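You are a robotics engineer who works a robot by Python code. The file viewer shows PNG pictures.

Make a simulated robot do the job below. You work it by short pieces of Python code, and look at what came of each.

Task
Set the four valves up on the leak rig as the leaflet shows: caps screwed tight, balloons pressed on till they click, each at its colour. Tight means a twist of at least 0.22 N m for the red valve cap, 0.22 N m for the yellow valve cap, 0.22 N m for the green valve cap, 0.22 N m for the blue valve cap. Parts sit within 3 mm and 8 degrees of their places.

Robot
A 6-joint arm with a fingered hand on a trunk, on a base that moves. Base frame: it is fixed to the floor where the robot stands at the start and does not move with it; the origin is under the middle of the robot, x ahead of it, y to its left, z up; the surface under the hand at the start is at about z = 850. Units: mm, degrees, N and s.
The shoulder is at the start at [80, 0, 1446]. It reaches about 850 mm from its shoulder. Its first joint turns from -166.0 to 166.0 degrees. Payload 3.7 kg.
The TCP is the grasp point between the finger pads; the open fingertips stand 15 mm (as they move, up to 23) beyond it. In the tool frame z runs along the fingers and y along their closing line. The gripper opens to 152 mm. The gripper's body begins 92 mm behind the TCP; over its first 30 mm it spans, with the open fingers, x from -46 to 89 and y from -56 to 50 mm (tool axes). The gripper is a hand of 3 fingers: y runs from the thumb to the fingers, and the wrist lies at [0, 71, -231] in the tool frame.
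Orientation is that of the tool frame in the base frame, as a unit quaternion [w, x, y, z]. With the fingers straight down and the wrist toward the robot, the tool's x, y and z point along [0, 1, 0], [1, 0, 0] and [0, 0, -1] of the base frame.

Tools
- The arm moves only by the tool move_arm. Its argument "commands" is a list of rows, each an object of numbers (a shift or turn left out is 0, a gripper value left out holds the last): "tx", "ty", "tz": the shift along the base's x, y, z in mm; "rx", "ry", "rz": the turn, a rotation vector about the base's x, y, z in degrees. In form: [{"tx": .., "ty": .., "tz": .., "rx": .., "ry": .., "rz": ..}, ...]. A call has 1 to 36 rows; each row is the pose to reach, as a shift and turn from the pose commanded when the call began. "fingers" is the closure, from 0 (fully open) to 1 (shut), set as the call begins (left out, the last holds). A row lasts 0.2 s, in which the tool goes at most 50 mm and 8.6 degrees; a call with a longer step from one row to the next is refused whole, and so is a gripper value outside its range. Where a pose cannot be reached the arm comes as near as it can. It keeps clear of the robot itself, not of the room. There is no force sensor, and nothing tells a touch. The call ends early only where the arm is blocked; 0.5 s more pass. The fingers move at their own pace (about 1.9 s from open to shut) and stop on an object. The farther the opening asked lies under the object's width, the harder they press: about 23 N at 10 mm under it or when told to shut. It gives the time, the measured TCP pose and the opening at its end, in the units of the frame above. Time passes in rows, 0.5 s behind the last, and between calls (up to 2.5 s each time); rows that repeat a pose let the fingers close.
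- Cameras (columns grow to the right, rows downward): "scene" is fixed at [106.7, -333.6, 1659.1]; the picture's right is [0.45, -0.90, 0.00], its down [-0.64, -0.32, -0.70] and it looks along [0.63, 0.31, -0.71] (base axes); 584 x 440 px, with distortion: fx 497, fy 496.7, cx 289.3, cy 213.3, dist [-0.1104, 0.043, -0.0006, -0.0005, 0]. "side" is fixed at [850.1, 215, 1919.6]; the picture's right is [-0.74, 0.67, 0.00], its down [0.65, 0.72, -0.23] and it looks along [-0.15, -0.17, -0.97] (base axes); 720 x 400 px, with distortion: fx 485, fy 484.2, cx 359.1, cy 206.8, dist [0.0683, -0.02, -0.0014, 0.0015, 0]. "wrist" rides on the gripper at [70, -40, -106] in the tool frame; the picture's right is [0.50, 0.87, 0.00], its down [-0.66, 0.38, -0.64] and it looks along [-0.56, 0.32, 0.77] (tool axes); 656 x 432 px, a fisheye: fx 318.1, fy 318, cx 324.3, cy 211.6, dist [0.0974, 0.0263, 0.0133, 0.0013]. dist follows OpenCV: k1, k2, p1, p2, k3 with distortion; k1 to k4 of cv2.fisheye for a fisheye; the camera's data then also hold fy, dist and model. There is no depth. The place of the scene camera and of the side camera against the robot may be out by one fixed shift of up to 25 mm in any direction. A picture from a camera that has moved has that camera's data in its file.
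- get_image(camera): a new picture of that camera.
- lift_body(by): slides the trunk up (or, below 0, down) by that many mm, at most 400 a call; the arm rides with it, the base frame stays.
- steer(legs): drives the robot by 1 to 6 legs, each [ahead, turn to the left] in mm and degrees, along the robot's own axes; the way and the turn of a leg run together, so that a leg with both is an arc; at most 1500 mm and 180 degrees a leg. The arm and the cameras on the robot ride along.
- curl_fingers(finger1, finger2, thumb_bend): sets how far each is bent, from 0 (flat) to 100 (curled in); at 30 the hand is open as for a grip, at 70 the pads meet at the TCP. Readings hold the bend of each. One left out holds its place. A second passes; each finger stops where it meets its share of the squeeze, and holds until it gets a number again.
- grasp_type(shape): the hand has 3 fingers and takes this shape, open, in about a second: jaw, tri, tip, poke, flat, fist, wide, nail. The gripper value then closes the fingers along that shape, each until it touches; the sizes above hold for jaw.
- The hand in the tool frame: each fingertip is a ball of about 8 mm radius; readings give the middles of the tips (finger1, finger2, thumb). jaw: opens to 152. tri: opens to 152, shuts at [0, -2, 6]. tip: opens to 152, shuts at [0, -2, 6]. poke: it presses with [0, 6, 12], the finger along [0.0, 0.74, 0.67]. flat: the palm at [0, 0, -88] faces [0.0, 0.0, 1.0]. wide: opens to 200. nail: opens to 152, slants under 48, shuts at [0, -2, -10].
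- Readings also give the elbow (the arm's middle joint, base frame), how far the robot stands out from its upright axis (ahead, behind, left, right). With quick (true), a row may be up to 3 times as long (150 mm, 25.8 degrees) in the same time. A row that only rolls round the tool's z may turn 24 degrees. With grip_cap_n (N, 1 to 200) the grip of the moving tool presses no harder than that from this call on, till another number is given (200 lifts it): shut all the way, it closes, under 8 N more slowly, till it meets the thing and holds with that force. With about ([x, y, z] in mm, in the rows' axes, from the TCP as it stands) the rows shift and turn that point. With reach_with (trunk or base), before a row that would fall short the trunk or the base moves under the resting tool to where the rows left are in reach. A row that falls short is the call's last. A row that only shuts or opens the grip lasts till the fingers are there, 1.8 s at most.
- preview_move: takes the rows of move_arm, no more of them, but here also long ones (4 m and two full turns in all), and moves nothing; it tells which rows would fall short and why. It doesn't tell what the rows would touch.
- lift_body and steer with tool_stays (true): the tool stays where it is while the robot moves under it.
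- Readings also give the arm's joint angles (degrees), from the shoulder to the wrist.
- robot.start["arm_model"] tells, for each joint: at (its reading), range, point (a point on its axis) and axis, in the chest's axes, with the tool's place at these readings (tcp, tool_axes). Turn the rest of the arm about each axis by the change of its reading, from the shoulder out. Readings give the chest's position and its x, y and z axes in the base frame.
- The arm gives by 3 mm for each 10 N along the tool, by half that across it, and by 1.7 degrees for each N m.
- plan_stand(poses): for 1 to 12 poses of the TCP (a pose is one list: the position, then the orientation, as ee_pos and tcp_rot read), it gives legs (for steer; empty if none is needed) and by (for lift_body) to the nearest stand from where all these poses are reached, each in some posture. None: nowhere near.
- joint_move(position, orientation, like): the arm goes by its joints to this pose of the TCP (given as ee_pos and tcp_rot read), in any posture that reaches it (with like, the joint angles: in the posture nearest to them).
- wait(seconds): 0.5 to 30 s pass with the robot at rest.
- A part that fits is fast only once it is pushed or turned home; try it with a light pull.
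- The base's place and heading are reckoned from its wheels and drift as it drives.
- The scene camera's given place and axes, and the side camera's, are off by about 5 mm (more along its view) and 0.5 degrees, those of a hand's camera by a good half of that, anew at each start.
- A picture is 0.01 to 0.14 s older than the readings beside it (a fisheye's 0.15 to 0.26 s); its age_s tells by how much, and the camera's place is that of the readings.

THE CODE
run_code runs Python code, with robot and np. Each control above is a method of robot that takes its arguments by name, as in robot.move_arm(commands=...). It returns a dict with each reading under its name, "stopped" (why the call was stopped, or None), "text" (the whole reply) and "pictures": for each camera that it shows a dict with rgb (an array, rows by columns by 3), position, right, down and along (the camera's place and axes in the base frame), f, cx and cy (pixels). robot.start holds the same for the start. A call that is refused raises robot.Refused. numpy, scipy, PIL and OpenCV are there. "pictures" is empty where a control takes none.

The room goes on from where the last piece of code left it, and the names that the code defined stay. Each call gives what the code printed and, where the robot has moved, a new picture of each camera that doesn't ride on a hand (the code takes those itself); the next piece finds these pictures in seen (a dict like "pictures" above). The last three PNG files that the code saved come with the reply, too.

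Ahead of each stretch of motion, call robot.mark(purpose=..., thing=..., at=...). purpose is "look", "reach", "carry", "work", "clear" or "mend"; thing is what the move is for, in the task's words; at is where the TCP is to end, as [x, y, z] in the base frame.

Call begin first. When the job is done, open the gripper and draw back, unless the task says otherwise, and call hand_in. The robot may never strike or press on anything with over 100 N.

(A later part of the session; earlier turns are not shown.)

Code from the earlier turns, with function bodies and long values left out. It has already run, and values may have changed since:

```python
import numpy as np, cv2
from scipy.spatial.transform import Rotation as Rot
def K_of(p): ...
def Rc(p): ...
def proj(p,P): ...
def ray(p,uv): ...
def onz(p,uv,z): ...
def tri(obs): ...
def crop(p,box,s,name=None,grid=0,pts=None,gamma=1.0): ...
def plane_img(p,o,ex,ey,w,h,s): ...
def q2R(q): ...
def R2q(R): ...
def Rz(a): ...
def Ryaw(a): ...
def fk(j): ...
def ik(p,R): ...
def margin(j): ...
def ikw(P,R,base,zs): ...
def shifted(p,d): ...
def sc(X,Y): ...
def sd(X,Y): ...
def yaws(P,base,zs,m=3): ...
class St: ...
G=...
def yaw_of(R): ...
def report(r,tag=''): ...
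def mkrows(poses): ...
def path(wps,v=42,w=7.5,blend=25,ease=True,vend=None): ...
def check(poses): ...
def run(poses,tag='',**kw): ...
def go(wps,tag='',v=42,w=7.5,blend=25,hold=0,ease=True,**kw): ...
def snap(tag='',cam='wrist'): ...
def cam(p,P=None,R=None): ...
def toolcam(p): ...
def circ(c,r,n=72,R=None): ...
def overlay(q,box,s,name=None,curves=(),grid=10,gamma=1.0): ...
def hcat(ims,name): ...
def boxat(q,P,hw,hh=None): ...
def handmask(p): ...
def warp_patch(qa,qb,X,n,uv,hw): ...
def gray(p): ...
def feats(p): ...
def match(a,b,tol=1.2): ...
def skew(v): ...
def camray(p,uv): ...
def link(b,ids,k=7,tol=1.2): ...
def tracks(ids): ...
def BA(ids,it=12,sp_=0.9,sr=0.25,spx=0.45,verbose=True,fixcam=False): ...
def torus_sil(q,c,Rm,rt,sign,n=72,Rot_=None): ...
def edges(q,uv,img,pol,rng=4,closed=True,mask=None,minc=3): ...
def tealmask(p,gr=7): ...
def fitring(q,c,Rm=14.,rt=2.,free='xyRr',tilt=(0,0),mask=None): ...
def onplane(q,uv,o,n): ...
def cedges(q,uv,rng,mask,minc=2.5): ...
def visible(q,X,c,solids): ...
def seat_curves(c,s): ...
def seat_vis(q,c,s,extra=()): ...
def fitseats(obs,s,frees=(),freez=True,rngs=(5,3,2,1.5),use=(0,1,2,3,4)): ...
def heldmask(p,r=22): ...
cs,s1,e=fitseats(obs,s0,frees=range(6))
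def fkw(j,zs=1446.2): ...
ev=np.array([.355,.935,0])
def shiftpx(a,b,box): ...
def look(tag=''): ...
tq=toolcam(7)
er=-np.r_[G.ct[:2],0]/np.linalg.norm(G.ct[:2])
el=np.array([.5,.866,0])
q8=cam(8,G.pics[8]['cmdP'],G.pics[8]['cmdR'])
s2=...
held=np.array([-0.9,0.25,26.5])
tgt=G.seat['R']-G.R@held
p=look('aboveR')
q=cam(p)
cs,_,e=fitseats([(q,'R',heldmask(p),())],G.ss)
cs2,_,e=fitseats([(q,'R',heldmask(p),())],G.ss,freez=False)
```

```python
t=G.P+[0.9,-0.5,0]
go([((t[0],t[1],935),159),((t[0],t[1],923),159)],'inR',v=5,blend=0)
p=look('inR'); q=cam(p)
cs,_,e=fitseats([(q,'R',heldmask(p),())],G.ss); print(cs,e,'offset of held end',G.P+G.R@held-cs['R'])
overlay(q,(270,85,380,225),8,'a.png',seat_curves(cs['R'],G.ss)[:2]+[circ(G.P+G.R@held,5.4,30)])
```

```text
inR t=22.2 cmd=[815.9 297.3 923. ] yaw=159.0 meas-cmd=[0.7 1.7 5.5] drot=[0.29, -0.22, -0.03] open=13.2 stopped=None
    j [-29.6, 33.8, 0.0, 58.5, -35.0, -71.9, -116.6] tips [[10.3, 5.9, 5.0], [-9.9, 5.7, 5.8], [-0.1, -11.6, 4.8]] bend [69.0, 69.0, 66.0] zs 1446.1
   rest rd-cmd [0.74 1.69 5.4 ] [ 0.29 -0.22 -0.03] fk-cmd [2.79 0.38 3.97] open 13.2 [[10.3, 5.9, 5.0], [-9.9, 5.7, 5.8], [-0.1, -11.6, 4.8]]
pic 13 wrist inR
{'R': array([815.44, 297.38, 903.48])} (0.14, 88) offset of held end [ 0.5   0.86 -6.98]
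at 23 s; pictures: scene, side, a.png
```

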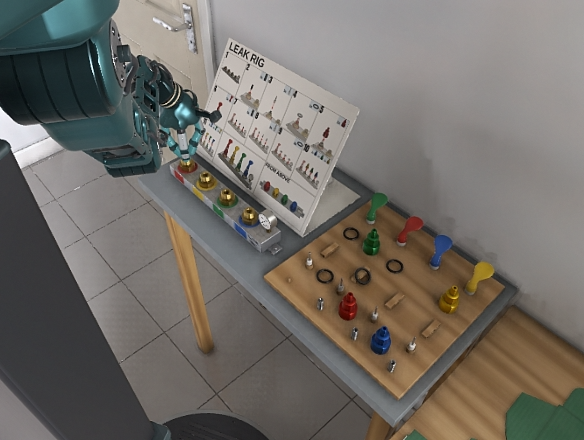

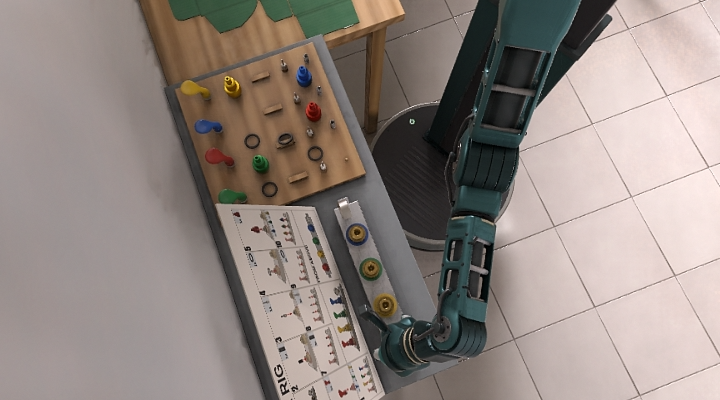

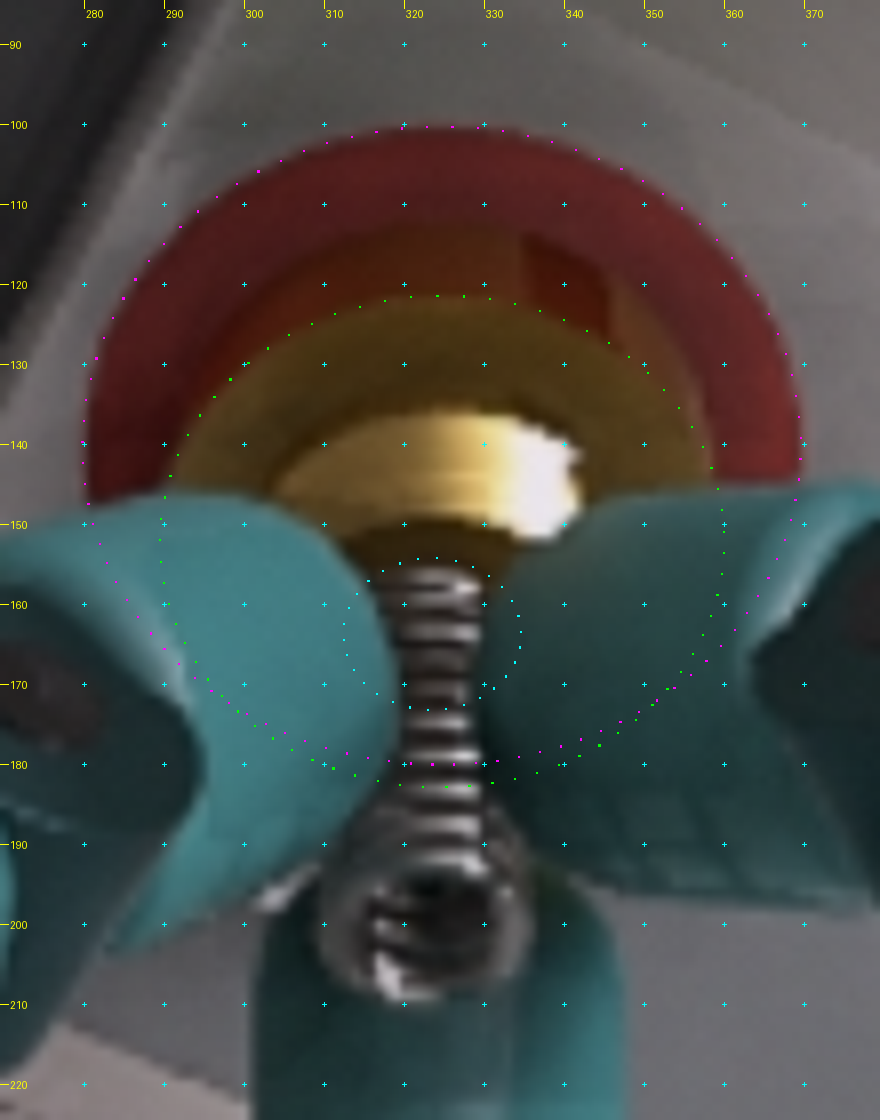

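```python
G.ss=s2*1.03
erb=G.R@er; print(erb)
t=G.P+3.6*erb
robot.mark(purpose='mend',thing='spring into the red valve seat',at=[float(t[0]),float(t[1]),919])
go([((G.P[0],G.P[1],929.5),159),((t[0],t[1],930),159)],'aboveR2',v=7,blend=1,ease=False)
p=look('aboveR2'); q=cam(p)
G.seat['R']=np.array([815.3,301,902.3])
cs,_,e=fitseats([(q,'R',heldmask(p),())],G.ss); print(cs,e,'offset of TCP',G.P-cs['R'])
overlay(q,(270,85,380,225),8,'a.png',seat_curves(cs['R'],G.ss)+[circ(G.P+G.R@(held-[0,0,3]),5.4,30)])
crop(q,(300,130,350,215),12,'b.png',grid=5)
```

```text
[-0.16  0.99  0.  ]
aboveR2 t=23.5 cmd=[815.3 300.9 930. ] yaw=159.0 meas-cmd=[ 1.9 -1.9  1.2] drot=[0.09, 0.06, -0.1] open=12.8 stopped=None
    j [-30.0, 34.0, 0.0, 59.1, -34.9, -72.9, -116.9] tips [[10.3, 5.9, 5.0], [-9.9, 5.7, 5.8], [-0.1, -11.6, 4.8]] bend [69.0, 69.0, 66.0] zs 1446.0
   rest rd-cmd [ 1.91 -1.86  1.2 ] [ 0.09  0.06 -0.1 ] fk-cmd [ 1.67 -0.05  1.36] open 12.8 [[10.3, 5.9, 5.0], [-9.9, 5.7, 5.8], [-0.1, -11.6, 4.8]]
pic 14 wrist aboveR2
{'R': array([815.47, 300.93, 903.74])} (0.21, 115) offset of TCP [-0.18 -0.07 26.26]
at 24 s; pictures: scene, side, a.png, b.png
```

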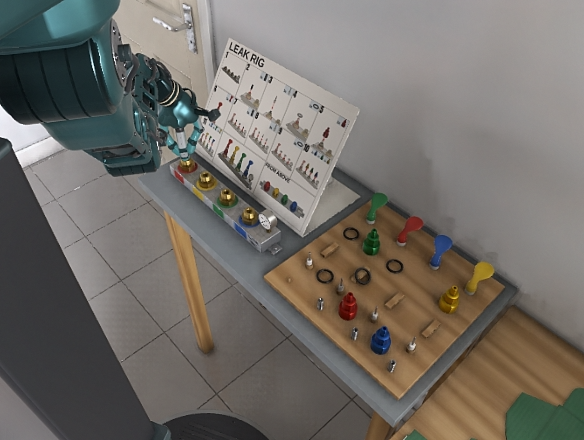

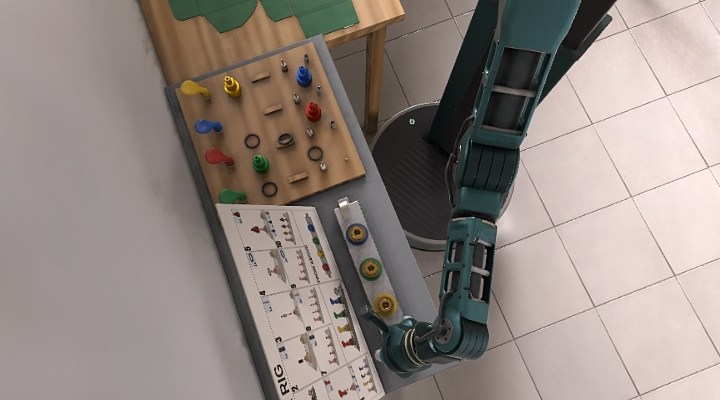

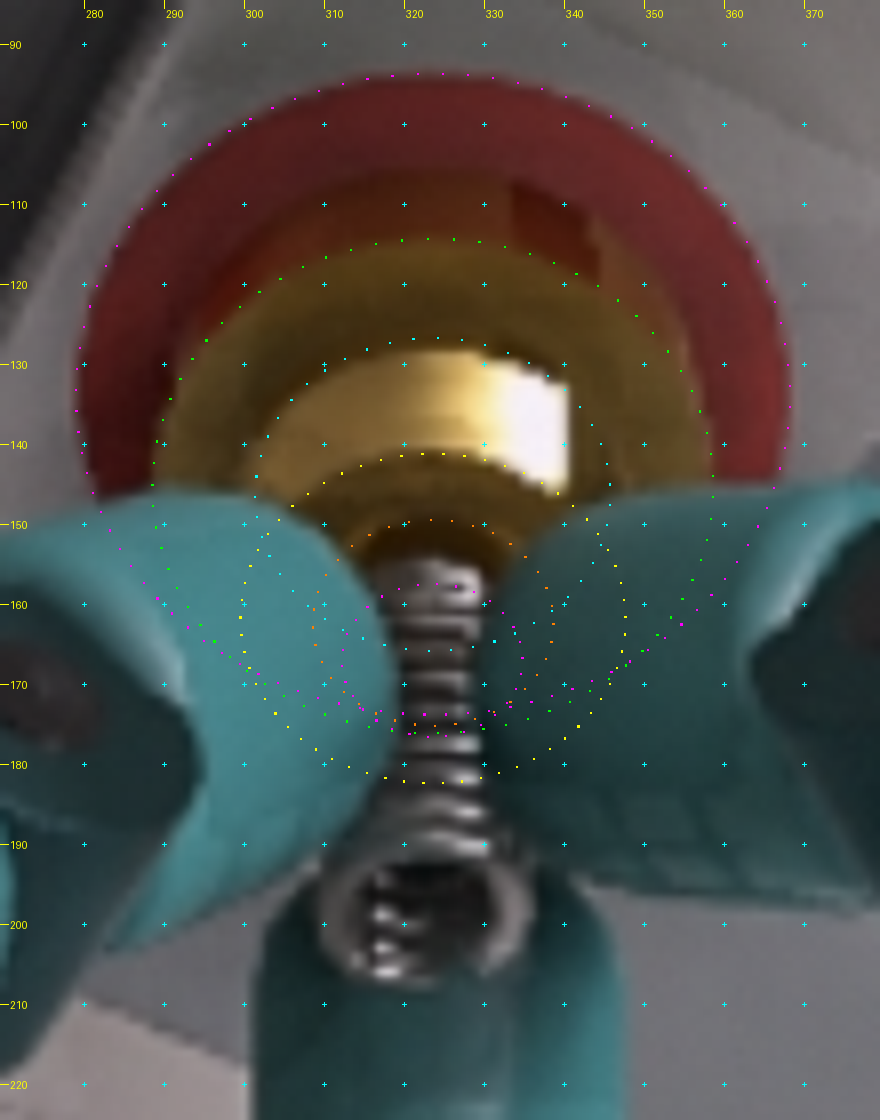

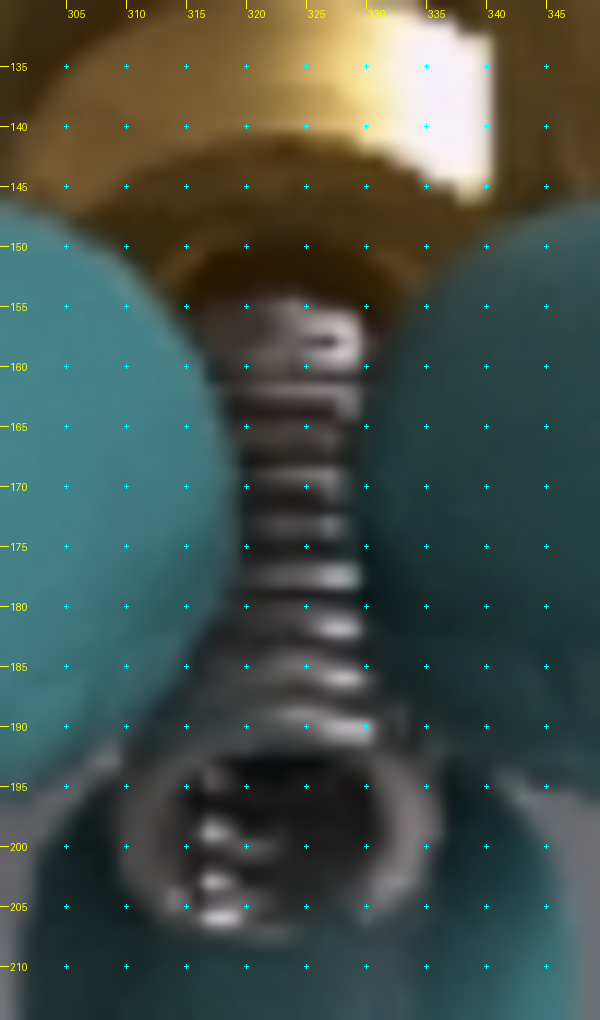

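```python
t=G.P+0.6*erb
robot.mark(purpose='carry',thing='spring into the red valve seat',at=[float(t[0]),float(t[1]),920])
go([((t[0],t[1],928),159),((t[0],t[1],920),159)],'inR2',v=4,blend=0,ease=False)
p=look('inR2'); q=cam(p)
cs,_,e=fitseats([(q,'R',heldmask(p),())],G.ss); print(cs,e,'offset of TCP',G.P-cs['R'])
overlay(q,(270,85,380,225),8,'a.png',seat_curves(cs['R'],G.ss))
```

```text
inR2 t=24.9 cmd=[815.2 301.5 920. ] yaw=159.0 meas-cmd=[ 0.6 -1.5  2.6] drot=[0.09, 0.06, -0.1] open=12.8 stopped=None
    j [-30.0, 34.2, 0.0, 56.5, -35.3, -71.0, -115.5] tips [[10.3, 5.9, 5.0], [-9.9, 5.7, 5.8], [-0.1, -11.6, 4.8]] bend [69.0, 69.0, 66.0] zs 1446.1
   rest rd-cmd [ 0.61 -1.55  2.6 ] [ 0.16 -0.03 -0.1 ] fk-cmd [ 1.64 -0.56  1.56] open 12.8 [[10.3, 5.9, 5.0], [-9.9, 5.7, 5.8], [-0.1, -11.6, 4.8]]
pic 15 wrist inR2
{'R': array([815.5 , 301.53, 902.58])} (0.15, 85) offset of TCP [-0.3  -0.08 17.42]
at 25 s; pictures: scene, side, a.png
```

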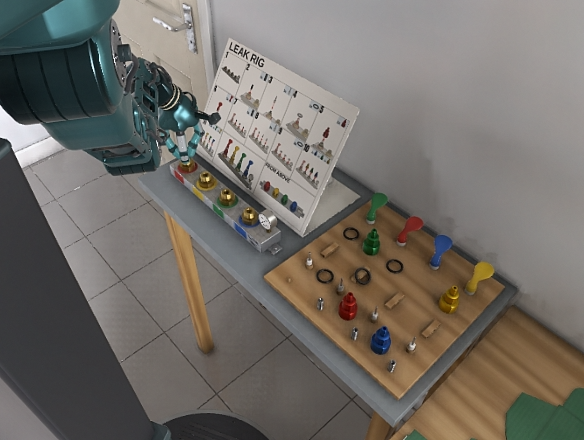

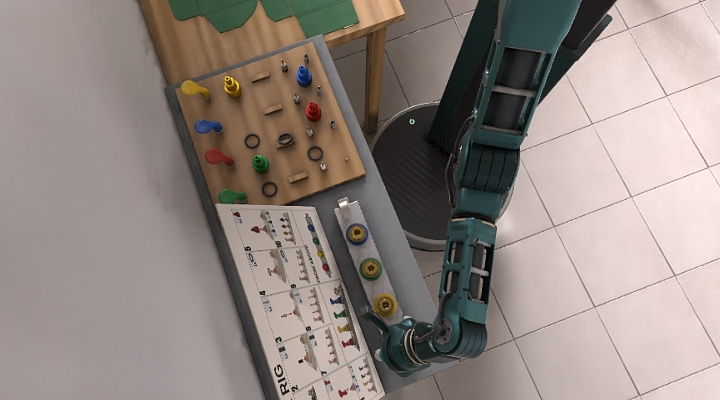

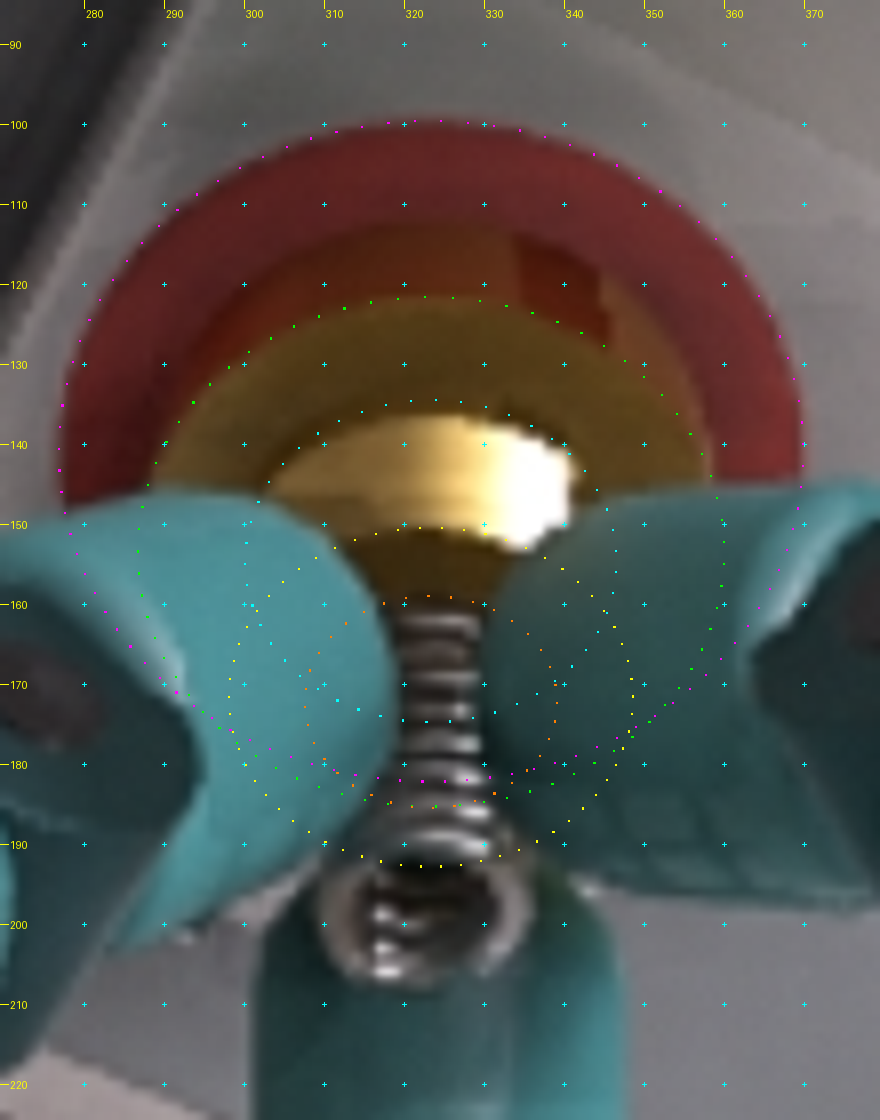

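```python
G.fixed.append(dict(P=G.P.copy(),R=G.R.copy(),scene=seen['scene'],side=seen['side']))
robot.mark(purpose='clear',thing='spring in the red valve seat',at=[800,265,965])
run([(G.P,G.R)],'relS1',fingers=0.8)
go([((G.P[0],G.P[1],948),159),((800,265,965),156)],'upR',v=35,blend=12)
p=look('upR'); q=cam(p)
crop(p,(0,0,656,432),2,'b.png',grid=20)
overlay(q,boxat(q,G.seat['R']-[0,0,10],55),8,'a.png',seat_curves(np.array([815.5,301.3,902.8]),G.ss)[3:])
```

```text
relS1 t=26.6 cmd=[815.2 301.5 920. ] yaw=159.0 meas-cmd=[ 0.2 -1.2  0.3] drot=[0.09, 0.06, -0.1] open=30.9 stopped=None
    j [-30.0, 34.2, 0.0, 56.5, -35.3, -71.0, -115.5] tips [[20.4, 11.9, 6.8], [-20.2, 11.1, 6.4], [-0.7, -23.3, 5.4]] bend [62.0, 63.0, 62.0] zs 1446.1
upR t=27.9 cmd=[800. 265. 965.] yaw=156.0 meas-cmd=[ 2.5 -1.5 -0.3] drot=[-0.09, 0.35, 0.01] open=30.9 stopped=None
    j [-27.6, 28.3, 0.0, 76.7, -33.7, -83.4, -123.4] tips [[20.4, 11.9, 6.8], [-20.2, 11.1, 6.4], [-0.7, -23.3, 5.4]] bend [62.0, 62.0, 62.0] zs 1446.1
   rest rd-cmd [ 2.6 -1.6 -0.2] [-0.09  0.35  0.01] fk-cmd [ 3.77 -1.47  0.79] open 30.9 [[20.4, 11.9, 6.8], [-20.2, 11.1, 6.4], [-0.7, -23.3, 5.4]]
pic 16 wrist upR
at 28 s; pictures: scene, side, b.png, a.png
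```

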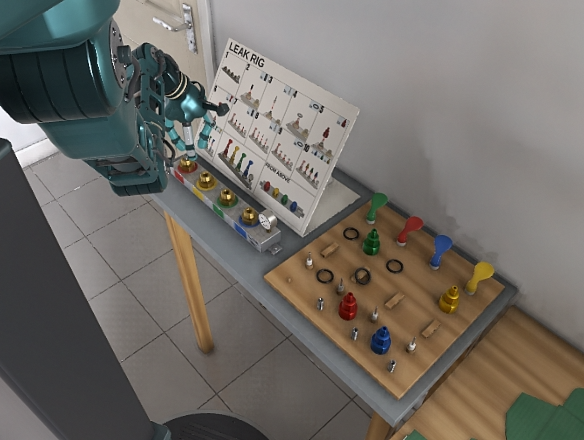

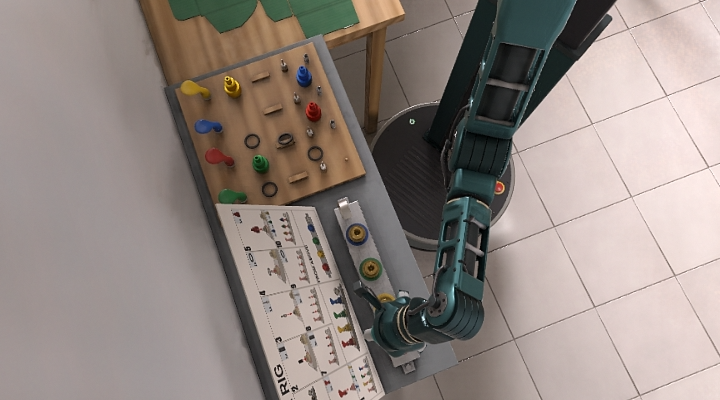

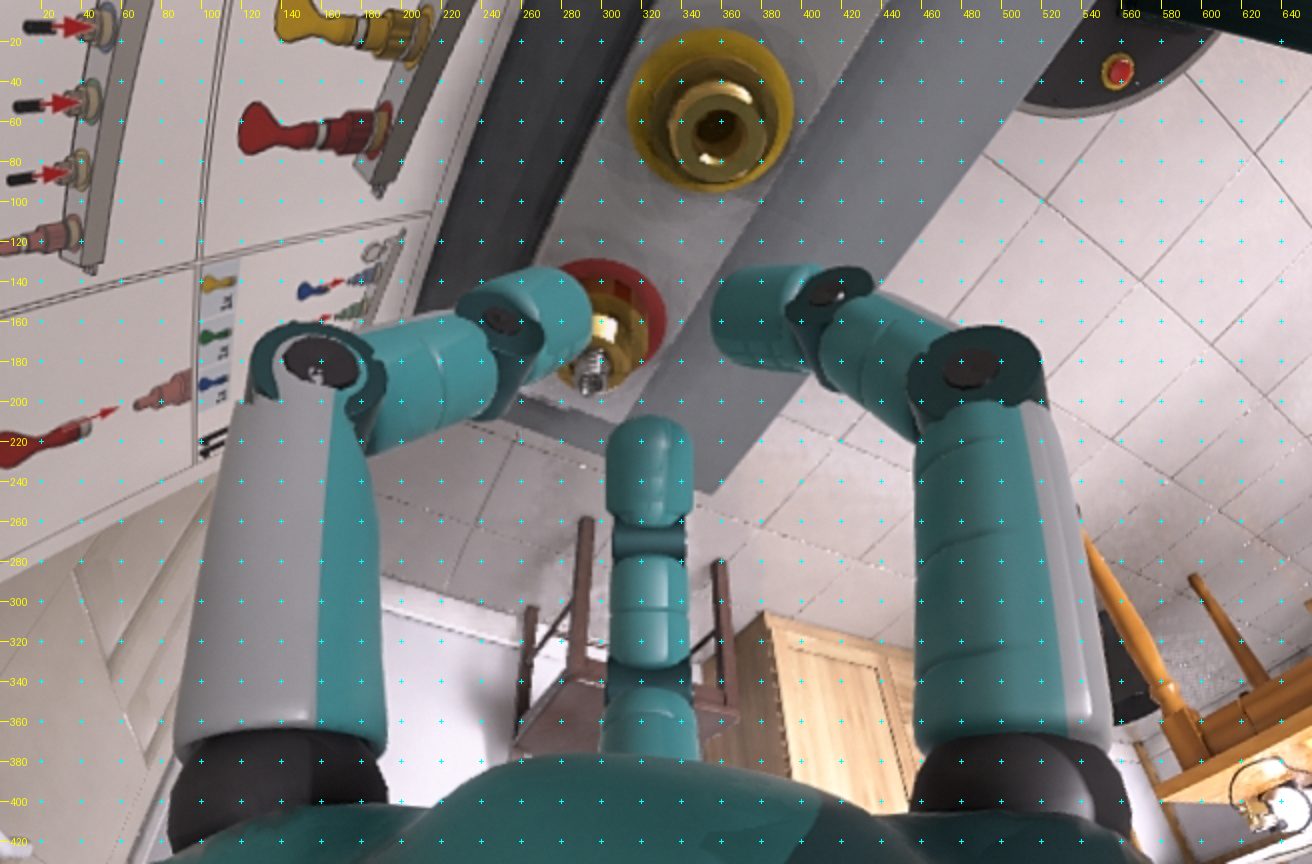

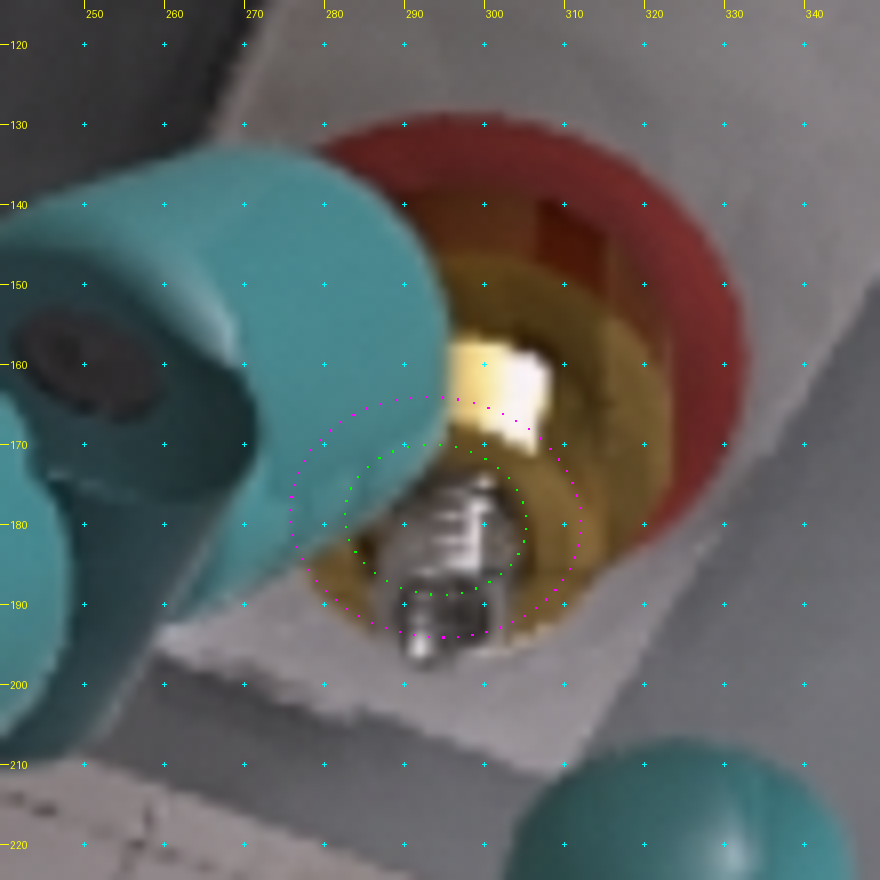

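```python
def setprior(p):
    r=p['rd']; f,Rf=fkw(r['joint angles'],r['chest position'][2])
    d=.4*(np.array(r['ee_pos'])-p['cmdP']-[1.2,-1.3,1.2])+.4*(f-p['cmdP']-[2.1,-.8,1.4])
    p['priP']=p['cmdP']+d; p['priR']=p['cmdR']
for a in (2,4,5,7,11,12,13,14,15,16): setprior(G.pics[a])
ids=[2,4,5,7,8,9,11,12,14,15,16]
for b in (11,12,14,15,16): link(b,ids)
G.pairs[(8,16)]=[(i,j) for i,j,X in match(8,16,2.5)]
G.manual.pop('holeR'); G.manual.pop('holeY'); 
BA(ids,sp_=0.7,sr=0.2,fixcam=True)
G.seat['R']=np.array([815.5,301.3,902.8]); G.seat['Y']=onz(cam(16),(360,66),902.8)
for a,n in [(11,'R'),(12,'R'),(14,'R'),(15,'R'),(16,'R'),(16,'Y'),(8,'G'),(8,'R')]:
    m=heldmask(G.pics[a]) if a!=16 and (a,n)!=(8,'R') else tealmask(G.pics[a])
    if n=='G': G.seat['G']=onz(cam(8),(326,129),903)
    cs,_,e=fitseats([(cam(a),n,m,())],G.ss); print(a,cs,e)
hcat([crop(G.pics[2],(190,110,240,170),10,grid=10),crop(G.pics[3],(205,130,255,190),10,grid=10)],'a.png')
```

```text
2 postDrive n 320 near 113 dP [-0.57  0.68 -0.61] dR [-0.08 -0.15 -0.01] | rd [-0.6 -0.4  0.4] [-0.14  0.08 -0.  ]
4 hoverS1b n 474 near 169 dP [-0.03 -0.46 -0.07] dR [-0.07  0.1  -0.02] | rd [ 0.5 -1.   1.9] [-0.06  0.22 -0.  ]
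5 atS1 n 527 near 159 dP [ 0.28 -0.16  1.07] dR [ 0.08 -0.01  0.03] | rd [ 1.6 -1.6 -0.1] [-0.09  0.33 -0.  ]
7 gripS1 n 519 near 149 dP [-0.56 -0.29 -0.57] dR [0.08 0.05 0.01] | rd [ 0.5 -2.1  1.3] [-0.14  0.08 -0.  ]
8 overG n 307 near 15 dP [ 6.5  15.43 -2.53] dR [-0.75  0.17  0.01] | rd [ 0.1  0.1 -1. ] [-0.12  0.2  -0.15]
9 hoverR n 813 near 241 dP [-2.09 -5.42  2.7 ] dR [-0.36  0.19 -0.07] | rd [ 2.5 -1.1  1.5] [-0.06  0.09 -0.03]
11 hoverR wait n 815 near 301 dP [ 0.03 -0.63  0.06] dR [ 0.01 -0.06  0.01] | rd [ 2.4 -1.1  1.7] [ 0.06 -0.09 -0.03]
12 aboveR n 1084 near 411 dP [-0.4   0.22  0.84] dR [ 0.04 -0.03 -0.01] | rd [ 1.64 -1.71  2.74] [ 0.06 -0.09 -0.03]
14 aboveR2 n 1089 near 417 dP [-0.4  -0.46  0.71] dR [ 0.09 -0.04 -0.  ] | rd [ 1.91 -1.86  1.2 ] [ 0.09  0.06 -0.1 ]
15 inR2 n 1028 near 375 dP [-0.36 -0.78  1.92] dR [ 0.14 -0.06  0.01] | rd [ 0.61 -1.55  2.6 ] [ 0.16 -0.03 -0.1 ]
16 upR n 651 near 119 dP [ 2.4   1.22 -2.52] dR [-0.29  0.17 -0.05] | rd [ 2.6 -1.6 -0.2] [-0.09  0.35  0.01]
median px 0.25 ct [  69.51  -40.33 -106.03] +- [0. 0. 0.] dcR [0.01 0.08 0.04]
   S1top [633.06 -67.28 881.81] [0.  0.3 0.2]
   tray_nl [620.06 -16.31 857.63] [0.6 0.4 0.2]
   holeG [767.07 170.41 892.65] [4.1 0. ]
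11 {'R': array([814.72, 300.37, 902.13])} (0.22, 179)
12 {'R': array([815.11, 300.73, 903.74])} (0.2, 132)
14 {'R': array([815.1 , 300.57, 904.36])} (0.21, 115)
15 {'R': array([815.18, 300.89, 904.35])} (0.15, 85)
16 {'R': array([816.62, 304.84, 899.37])} (0.21, 113)
16 {'Y': array([787.54, 228.06, 900.91])} (0.29, 235)
8 {'G': array([766.76, 167.19, 901.62])} (0.18, 196)
8 {'R': array([813.42, 293.84, 908.33])} (0.6, 129)
at 28 s; pictures: a.png
```

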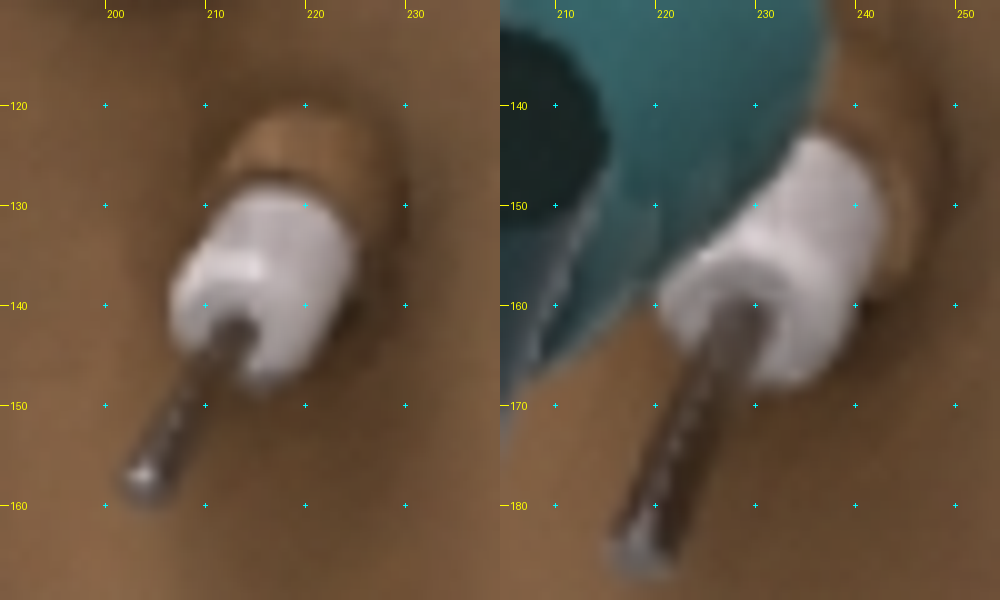

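```python
G.pairs.pop((8,16),None); G.manual.pop('holeG',None)
for p in G.pics: p.pop('fitP',None); p.pop('fitR',None)
G.manual['P1top']=[(2,(203.7,157.5)),(3,(218.5,184.5))]
G.pics[3]['loose']=1.; setprior(G.pics[3]); link(3,[2,4,5,7])
ids=[2,3,4,5,7,11,12,14,15,16]
BA(ids,sp_=0.7,sr=0.2,fixcam=True)
G.seat['Y']=onz(cam(16),(360,66),902.8)
for a,n in [(11,'R'),(12,'R'),(14,'R'),(15,'R'),(16,'R'),(16,'Y')]:
    m=heldmask(G.pics[a]) if a!=16 else tealmask(G.pics[a]); p=G.pics[a]
    cs,_,e=fitseats([(cam(a),n,m,())],G.ss); cs2,_,e2=fitseats([(cam(a,p['cmdP'],p['cmdR']),n,m,())],G.ss); print(a,'BA',cs[n],e,'cmd',cs2[n],'pri',cs2[n]+p['priP']-p['cmdP'])
q=cam(2)
for z in (900,903,906): print(z,onz(q,(203.7,157.5),z),onz(cam(3),(218.5,184.5),z))
for z in (879,881,883): print(z,onz(q,(213.7,141.5),z),onz(cam(3),(229.7,160),z))
for z in (867,869,871): print(z,onz(q,(218,135),z))
```

```text
2 postDrive n 395 near 150 dP [-0.61  0.82 -0.36] dR [-0.07 -0.17 -0.01] | rd [-0.6 -0.4  0.4] [-0.14  0.08 -0.  ]
3 hoverS1 n 447 near 181 dP [ 0.09 -0.42 -0.39] dR [-0.03  0.09 -0.01] | rd [ 0.5 -1.   1.9] [-0.06  0.22 -0.  ]
4 hoverS1b n 458 near 168 dP [-0.   -0.34  0.04] dR [-0.06  0.07 -0.01] | rd [ 0.5 -1.   1.9] [-0.06  0.22 -0.  ]
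5 atS1 n 579 near 178 dP [ 0.26 -0.06  1.34] dR [ 0.09 -0.03  0.03] | rd [ 1.6 -1.6 -0.1] [-0.09  0.33 -0.  ]
7 gripS1 n 545 near 160 dP [-0.61 -0.26 -0.27] dR [0.09 0.01 0.02] | rd [ 0.5 -2.1  1.3] [-0.14  0.08 -0.  ]
11 hoverR wait n 906 near 375 dP [ 0.01 -0.64  0.11] dR [-0.01 -0.07  0.02] | rd [ 2.4 -1.1  1.7] [ 0.06 -0.09 -0.03]
12 aboveR n 1017 near 431 dP [-0.38  0.25  0.83] dR [ 0.04 -0.03 -0.  ] | rd [ 1.64 -1.71  2.74] [ 0.06 -0.09 -0.03]
14 aboveR2 n 1156 near 465 dP [-0.36 -0.43  0.67] dR [ 0.09 -0.03  0.01] | rd [ 1.91 -1.86  1.2 ] [ 0.09  0.06 -0.1 ]
15 inR2 n 1052 near 417 dP [-0.29 -0.74  1.86] dR [ 0.16 -0.04  0.02] | rd [ 0.61 -1.55  2.6 ] [ 0.16 -0.03 -0.1 ]
16 upR n 543 near 129 dP [ 2.39  1.32 -2.5 ] dR [-0.31  0.15 -0.08] | rd [ 2.6 -1.6 -0.2] [-0.09  0.35  0.01]
median px 0.22 ct [  69.51  -40.33 -106.03] +- [0. 0. 0.] dcR [0.01 0.08 0.04]
   S1top [633.09 -67.12 881.94] [0.1 0.2 0.1]
   tray_nl [620.07 -16.15 857.81] [0.6 0.3 0.2]
   P1top [682.27 -89.37 905.35] [0.4 0.2]
11 BA [814.7  300.34 902.19] (0.22, 179) cmd [814.61 300.99 902.07] pri [815.   301.24 902.26]
12 BA [815.12 300.76 903.73] (0.19, 132) cmd [815.48 300.46 902.95] pri [815.56 300.4  903.73]
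14 BA [815.13 300.6  904.32] (0.21, 115) cmd [815.47 300.93 903.74] pri [815.58 301.01 903.73]
15 BA [815.22 300.95 904.26] (0.15, 85) cmd [815.5  301.53 902.58] pri [815.07 301.53 903.2 ]
16 BA [816.65 304.92 899.38] (0.21, 113) cmd [814.4  304.27 901.65] pri [815.62 303.88 900.85]
16 BA [787.53 228.15 900.93] (0.29, 235) cmd [785.46 227.24 903.32] pri [786.68 226.85 902.52]
900 [685.54 -87.78 900.  ] [686.12 -87.1  900.  ]
903 [683.52 -88.67 903.  ] [684.04 -88.36 903.  ]
906 [681.51 -89.57 906.  ] [681.96 -89.63 906.  ]
879 [683.97 -88.12 879.  ] [684.01 -88.23 879.  ]
881 [682.78 -88.65 881.  ] [682.85 -88.94 881.  ]
883 [681.59 -89.18 883.  ] [681.68 -89.65 883.  ]
867 [684.55 -87.58 867.  ]
869 [683.43 -88.08 869.  ]
871 [682.3  -88.59 871.  ]
at 28 s; pictures: none, as the robot has not moved
```

```python
G.seat['R']=np.array([815.3,301.1,902.8]); G.seat['Y']=np.array([786.4,224.3,902.8]); G.seat['G']=np.array([757.5,147.5,902.8]); G.seat['B']=np.array([728.6,70.7,902.8])
robot.mark(purpose='reach',thing='pin for the red valve',at=[682.7,-89,882])
ps=path([((690,-70,962),137),((682.7,-89,935),135),((682.7,-89,882),135)],v=44,blend=22)
ps=ps[:-1]+[(ps[-1][0]+[0,0,4],ps[-1][1]),ps[-1]]
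print(check(ps),np.array([p for p,R in ps])[-7:])
run(ps,'atP1')
p=look('atP1'); q=cam(p)
crop(p,(0,0,656,432),2,'b.png',grid=20)
c=np.array([682.7,-88.9,0])
overlay(q,(280,130,370,260),7,'a.png',[circ(c+[0,0,881.3],6,30),circ(c+[0,0,870.3],6,30),circ(c+[0,0,904.5],2.1,16)])
```

```text
[30. 28. 27. 26. 27. 28. 29. 26. 21. 22. 24. 25. 25.] [[716.52  10.77 962.72]
 [703.68 -28.34 962.37]
 [690.85 -67.13 959.83]
 [682.9  -88.47 927.26]
 [682.7  -89.   896.41]
 [682.7  -89.   886.  ]
 [682.7  -89.   882.  ]]
atP1 t=31.2 cmd=[682.7 -89.  882. ] yaw=135.0 meas-cmd=[ 1.  -1.7  0.6] drot=[0.23, 0.34, 0.03] open=30.9 stopped=None
    j [22.5, -3.7, 0.0, 103.5, -20.7, -65.7, -147.2] tips [[20.4, 11.9, 6.8], [-20.2, 11.1, 6.4], [-0.7, -23.3, 5.4]] bend [62.0, 62.0, 62.0] zs 1446.1
   rest rd-cmd [ 1.1 -1.6  0.6] [0.08 0.41 0.03] fk-cmd [ 2.46 -1.26  0.88] open 30.9 [[20.4, 11.9, 6.8], [-20.2, 11.1, 6.4], [-0.7, -23.3, 5.4]]
pic 17 wrist atP1
at 32 s; pictures: scene, side, b.png, a.png
```

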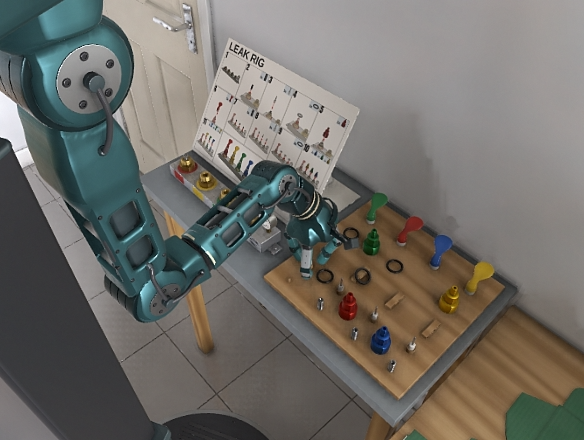

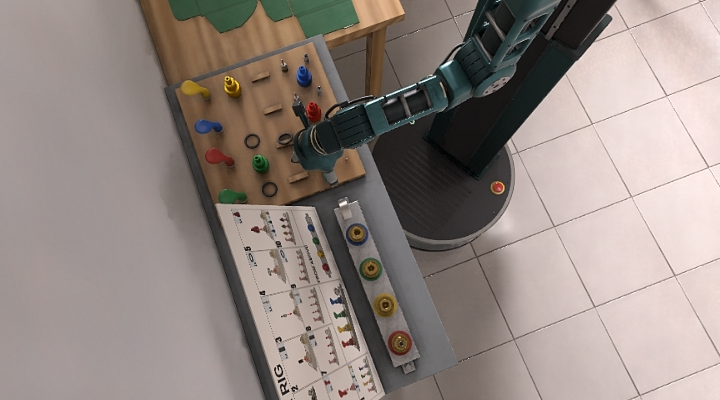

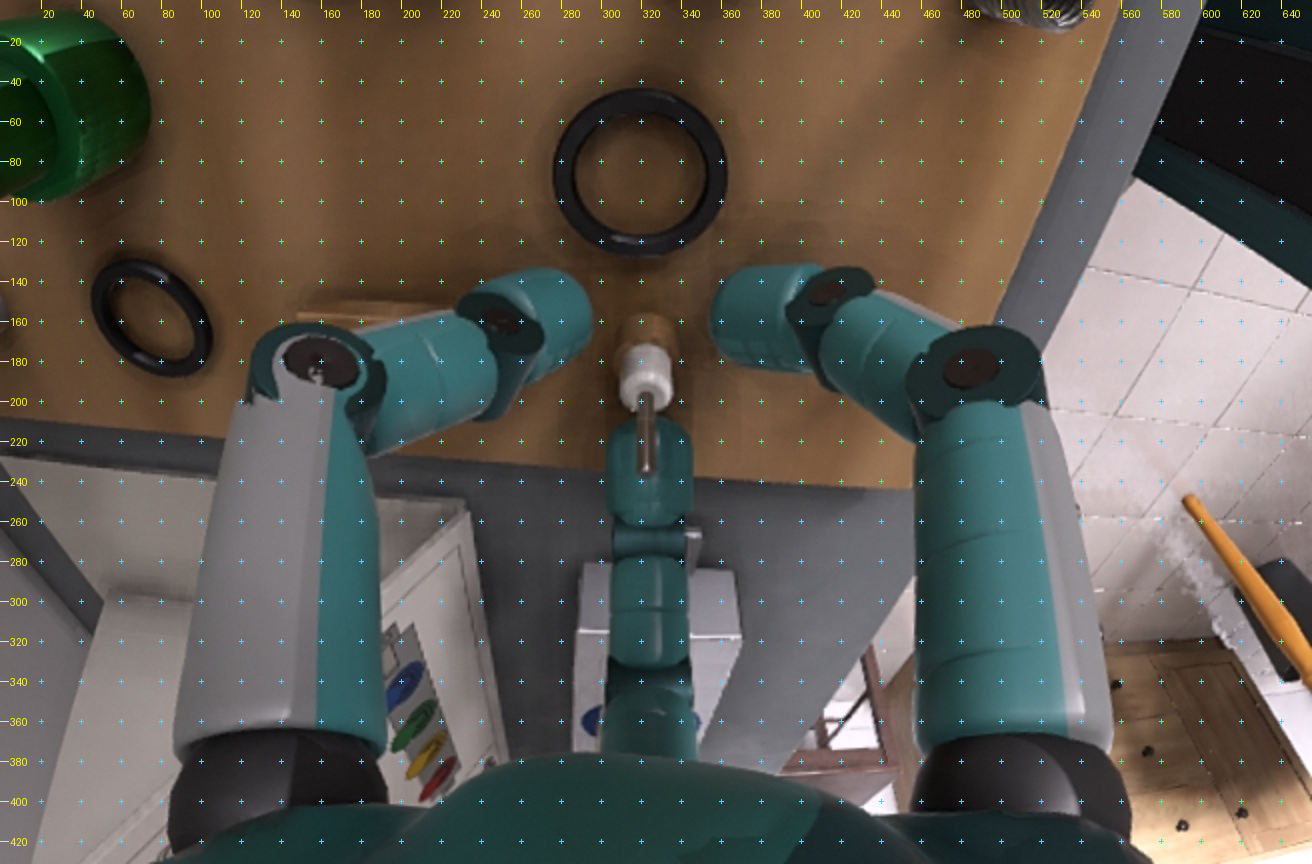

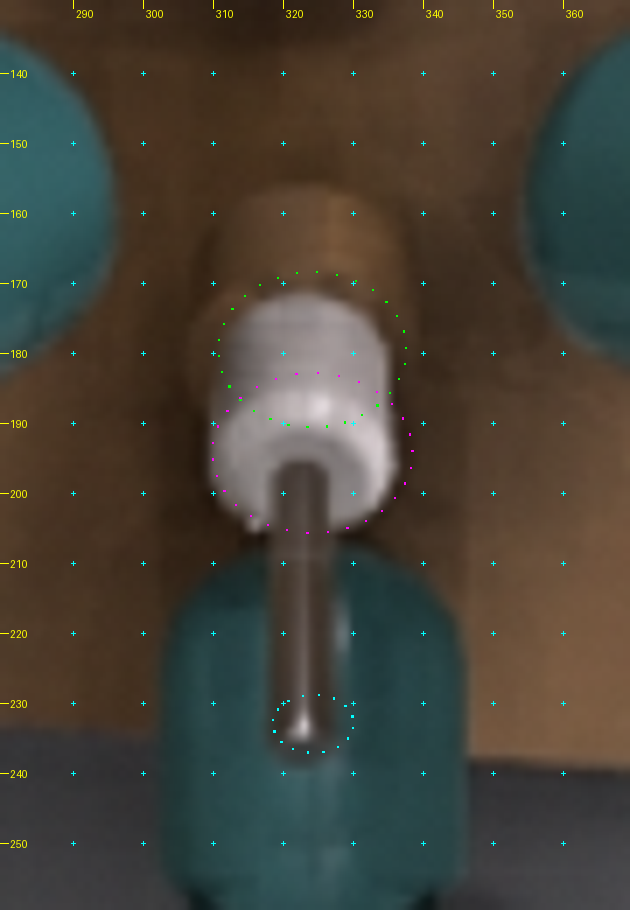

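```python
x,e,n=fitring(cam(17),np.array([675.3,-127.6,859.5]),15.4,2.42,free='xyzr'); print('ringC',x,e)
xa,e,n=fitring(cam(17),onz(cam(17),(75,158),859.5),15.4,2.42,free='xyr'); print('ringA',xa,e)
robot.mark(purpose='reach',thing='pin for the red valve',at=[682.7,-89,882])
run([(G.P,G.R)],'gripP1',fingers=1.0,grip_cap_n=6)
p1=look('gripP1')
robot.mark(purpose='carry',thing='pin to the red valve',at=[815,300,955])
go([((682.7,-89,925),135)],'liftP1',v=22)
p2=look('liftP1')
hcat([crop(x,(285,130,365,250),8,grid=10) for x in (p1,p2)],'a.png')
crop(p2,(0,0,656,432),2,'b.png',grid=20)
```

```text
ringC [ 674.39 -126.92  861.1    15.4     2.37    0.      0.  ] 0.16512178735912478
ringA [ 807.86 -130.97  859.5    15.4     2.47    0.      0.  ] 0.3213440242071192
gripP1 t=33.0 cmd=[682.7 -89.  882. ] yaw=135.0 meas-cmd=[ 1.2 -1.6  0.9] drot=[0.12, 0.3, 0.03] open=9.9 stopped=None
    j [22.5, -3.7, 0.0, 103.6, -20.7, -65.7, -147.2] tips [[9.8, 6.3, 5.7], [-14.2, 8.3, 5.9], [-0.4, -13.4, 6.1]] bend [68.0, 66.0, 67.0] zs 1446.1
   rest rd-cmd [ 1.  -1.8  1.1] [0.12 0.3  0.03] fk-cmd [ 2.46 -1.26  0.88] open 8.2 [[8.1, 4.7, 5.7], [-12.2, 7.0, 5.1], [-0.2, -11.7, 6.2]]
pic 18 wrist gripP1
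liftP1 t=34.8 cmd=[682.7 -89.  925. ] yaw=135.0 meas-cmd=[ 2.4 -1.1 -0.1] drot=[0.12, 0.3, 0.03] open=9.2 stopped=None
    j [22.3, -2.9, 0.0, 112.1, -19.7, -74.4, -150.4] tips [[8.0, 4.8, 4.6], [-12.3, 7.9, 4.6], [0.6, -10.6, 5.4]] bend [70.0, 68.0, 68.0] zs 1446.1
   rest rd-cmd [ 2.4 -1.2 -0.3] [0.08 0.41 0.03] fk-cmd [ 2.38 -0.43  0.16] open 9.2 [[8.0, 4.8, 4.6], [-12.3, 7.9, 4.6], [0.6, -10.6, 5.4]]
pic 19 wrist liftP1
at 35 s; pictures: scene, side, a.png, b.png
```

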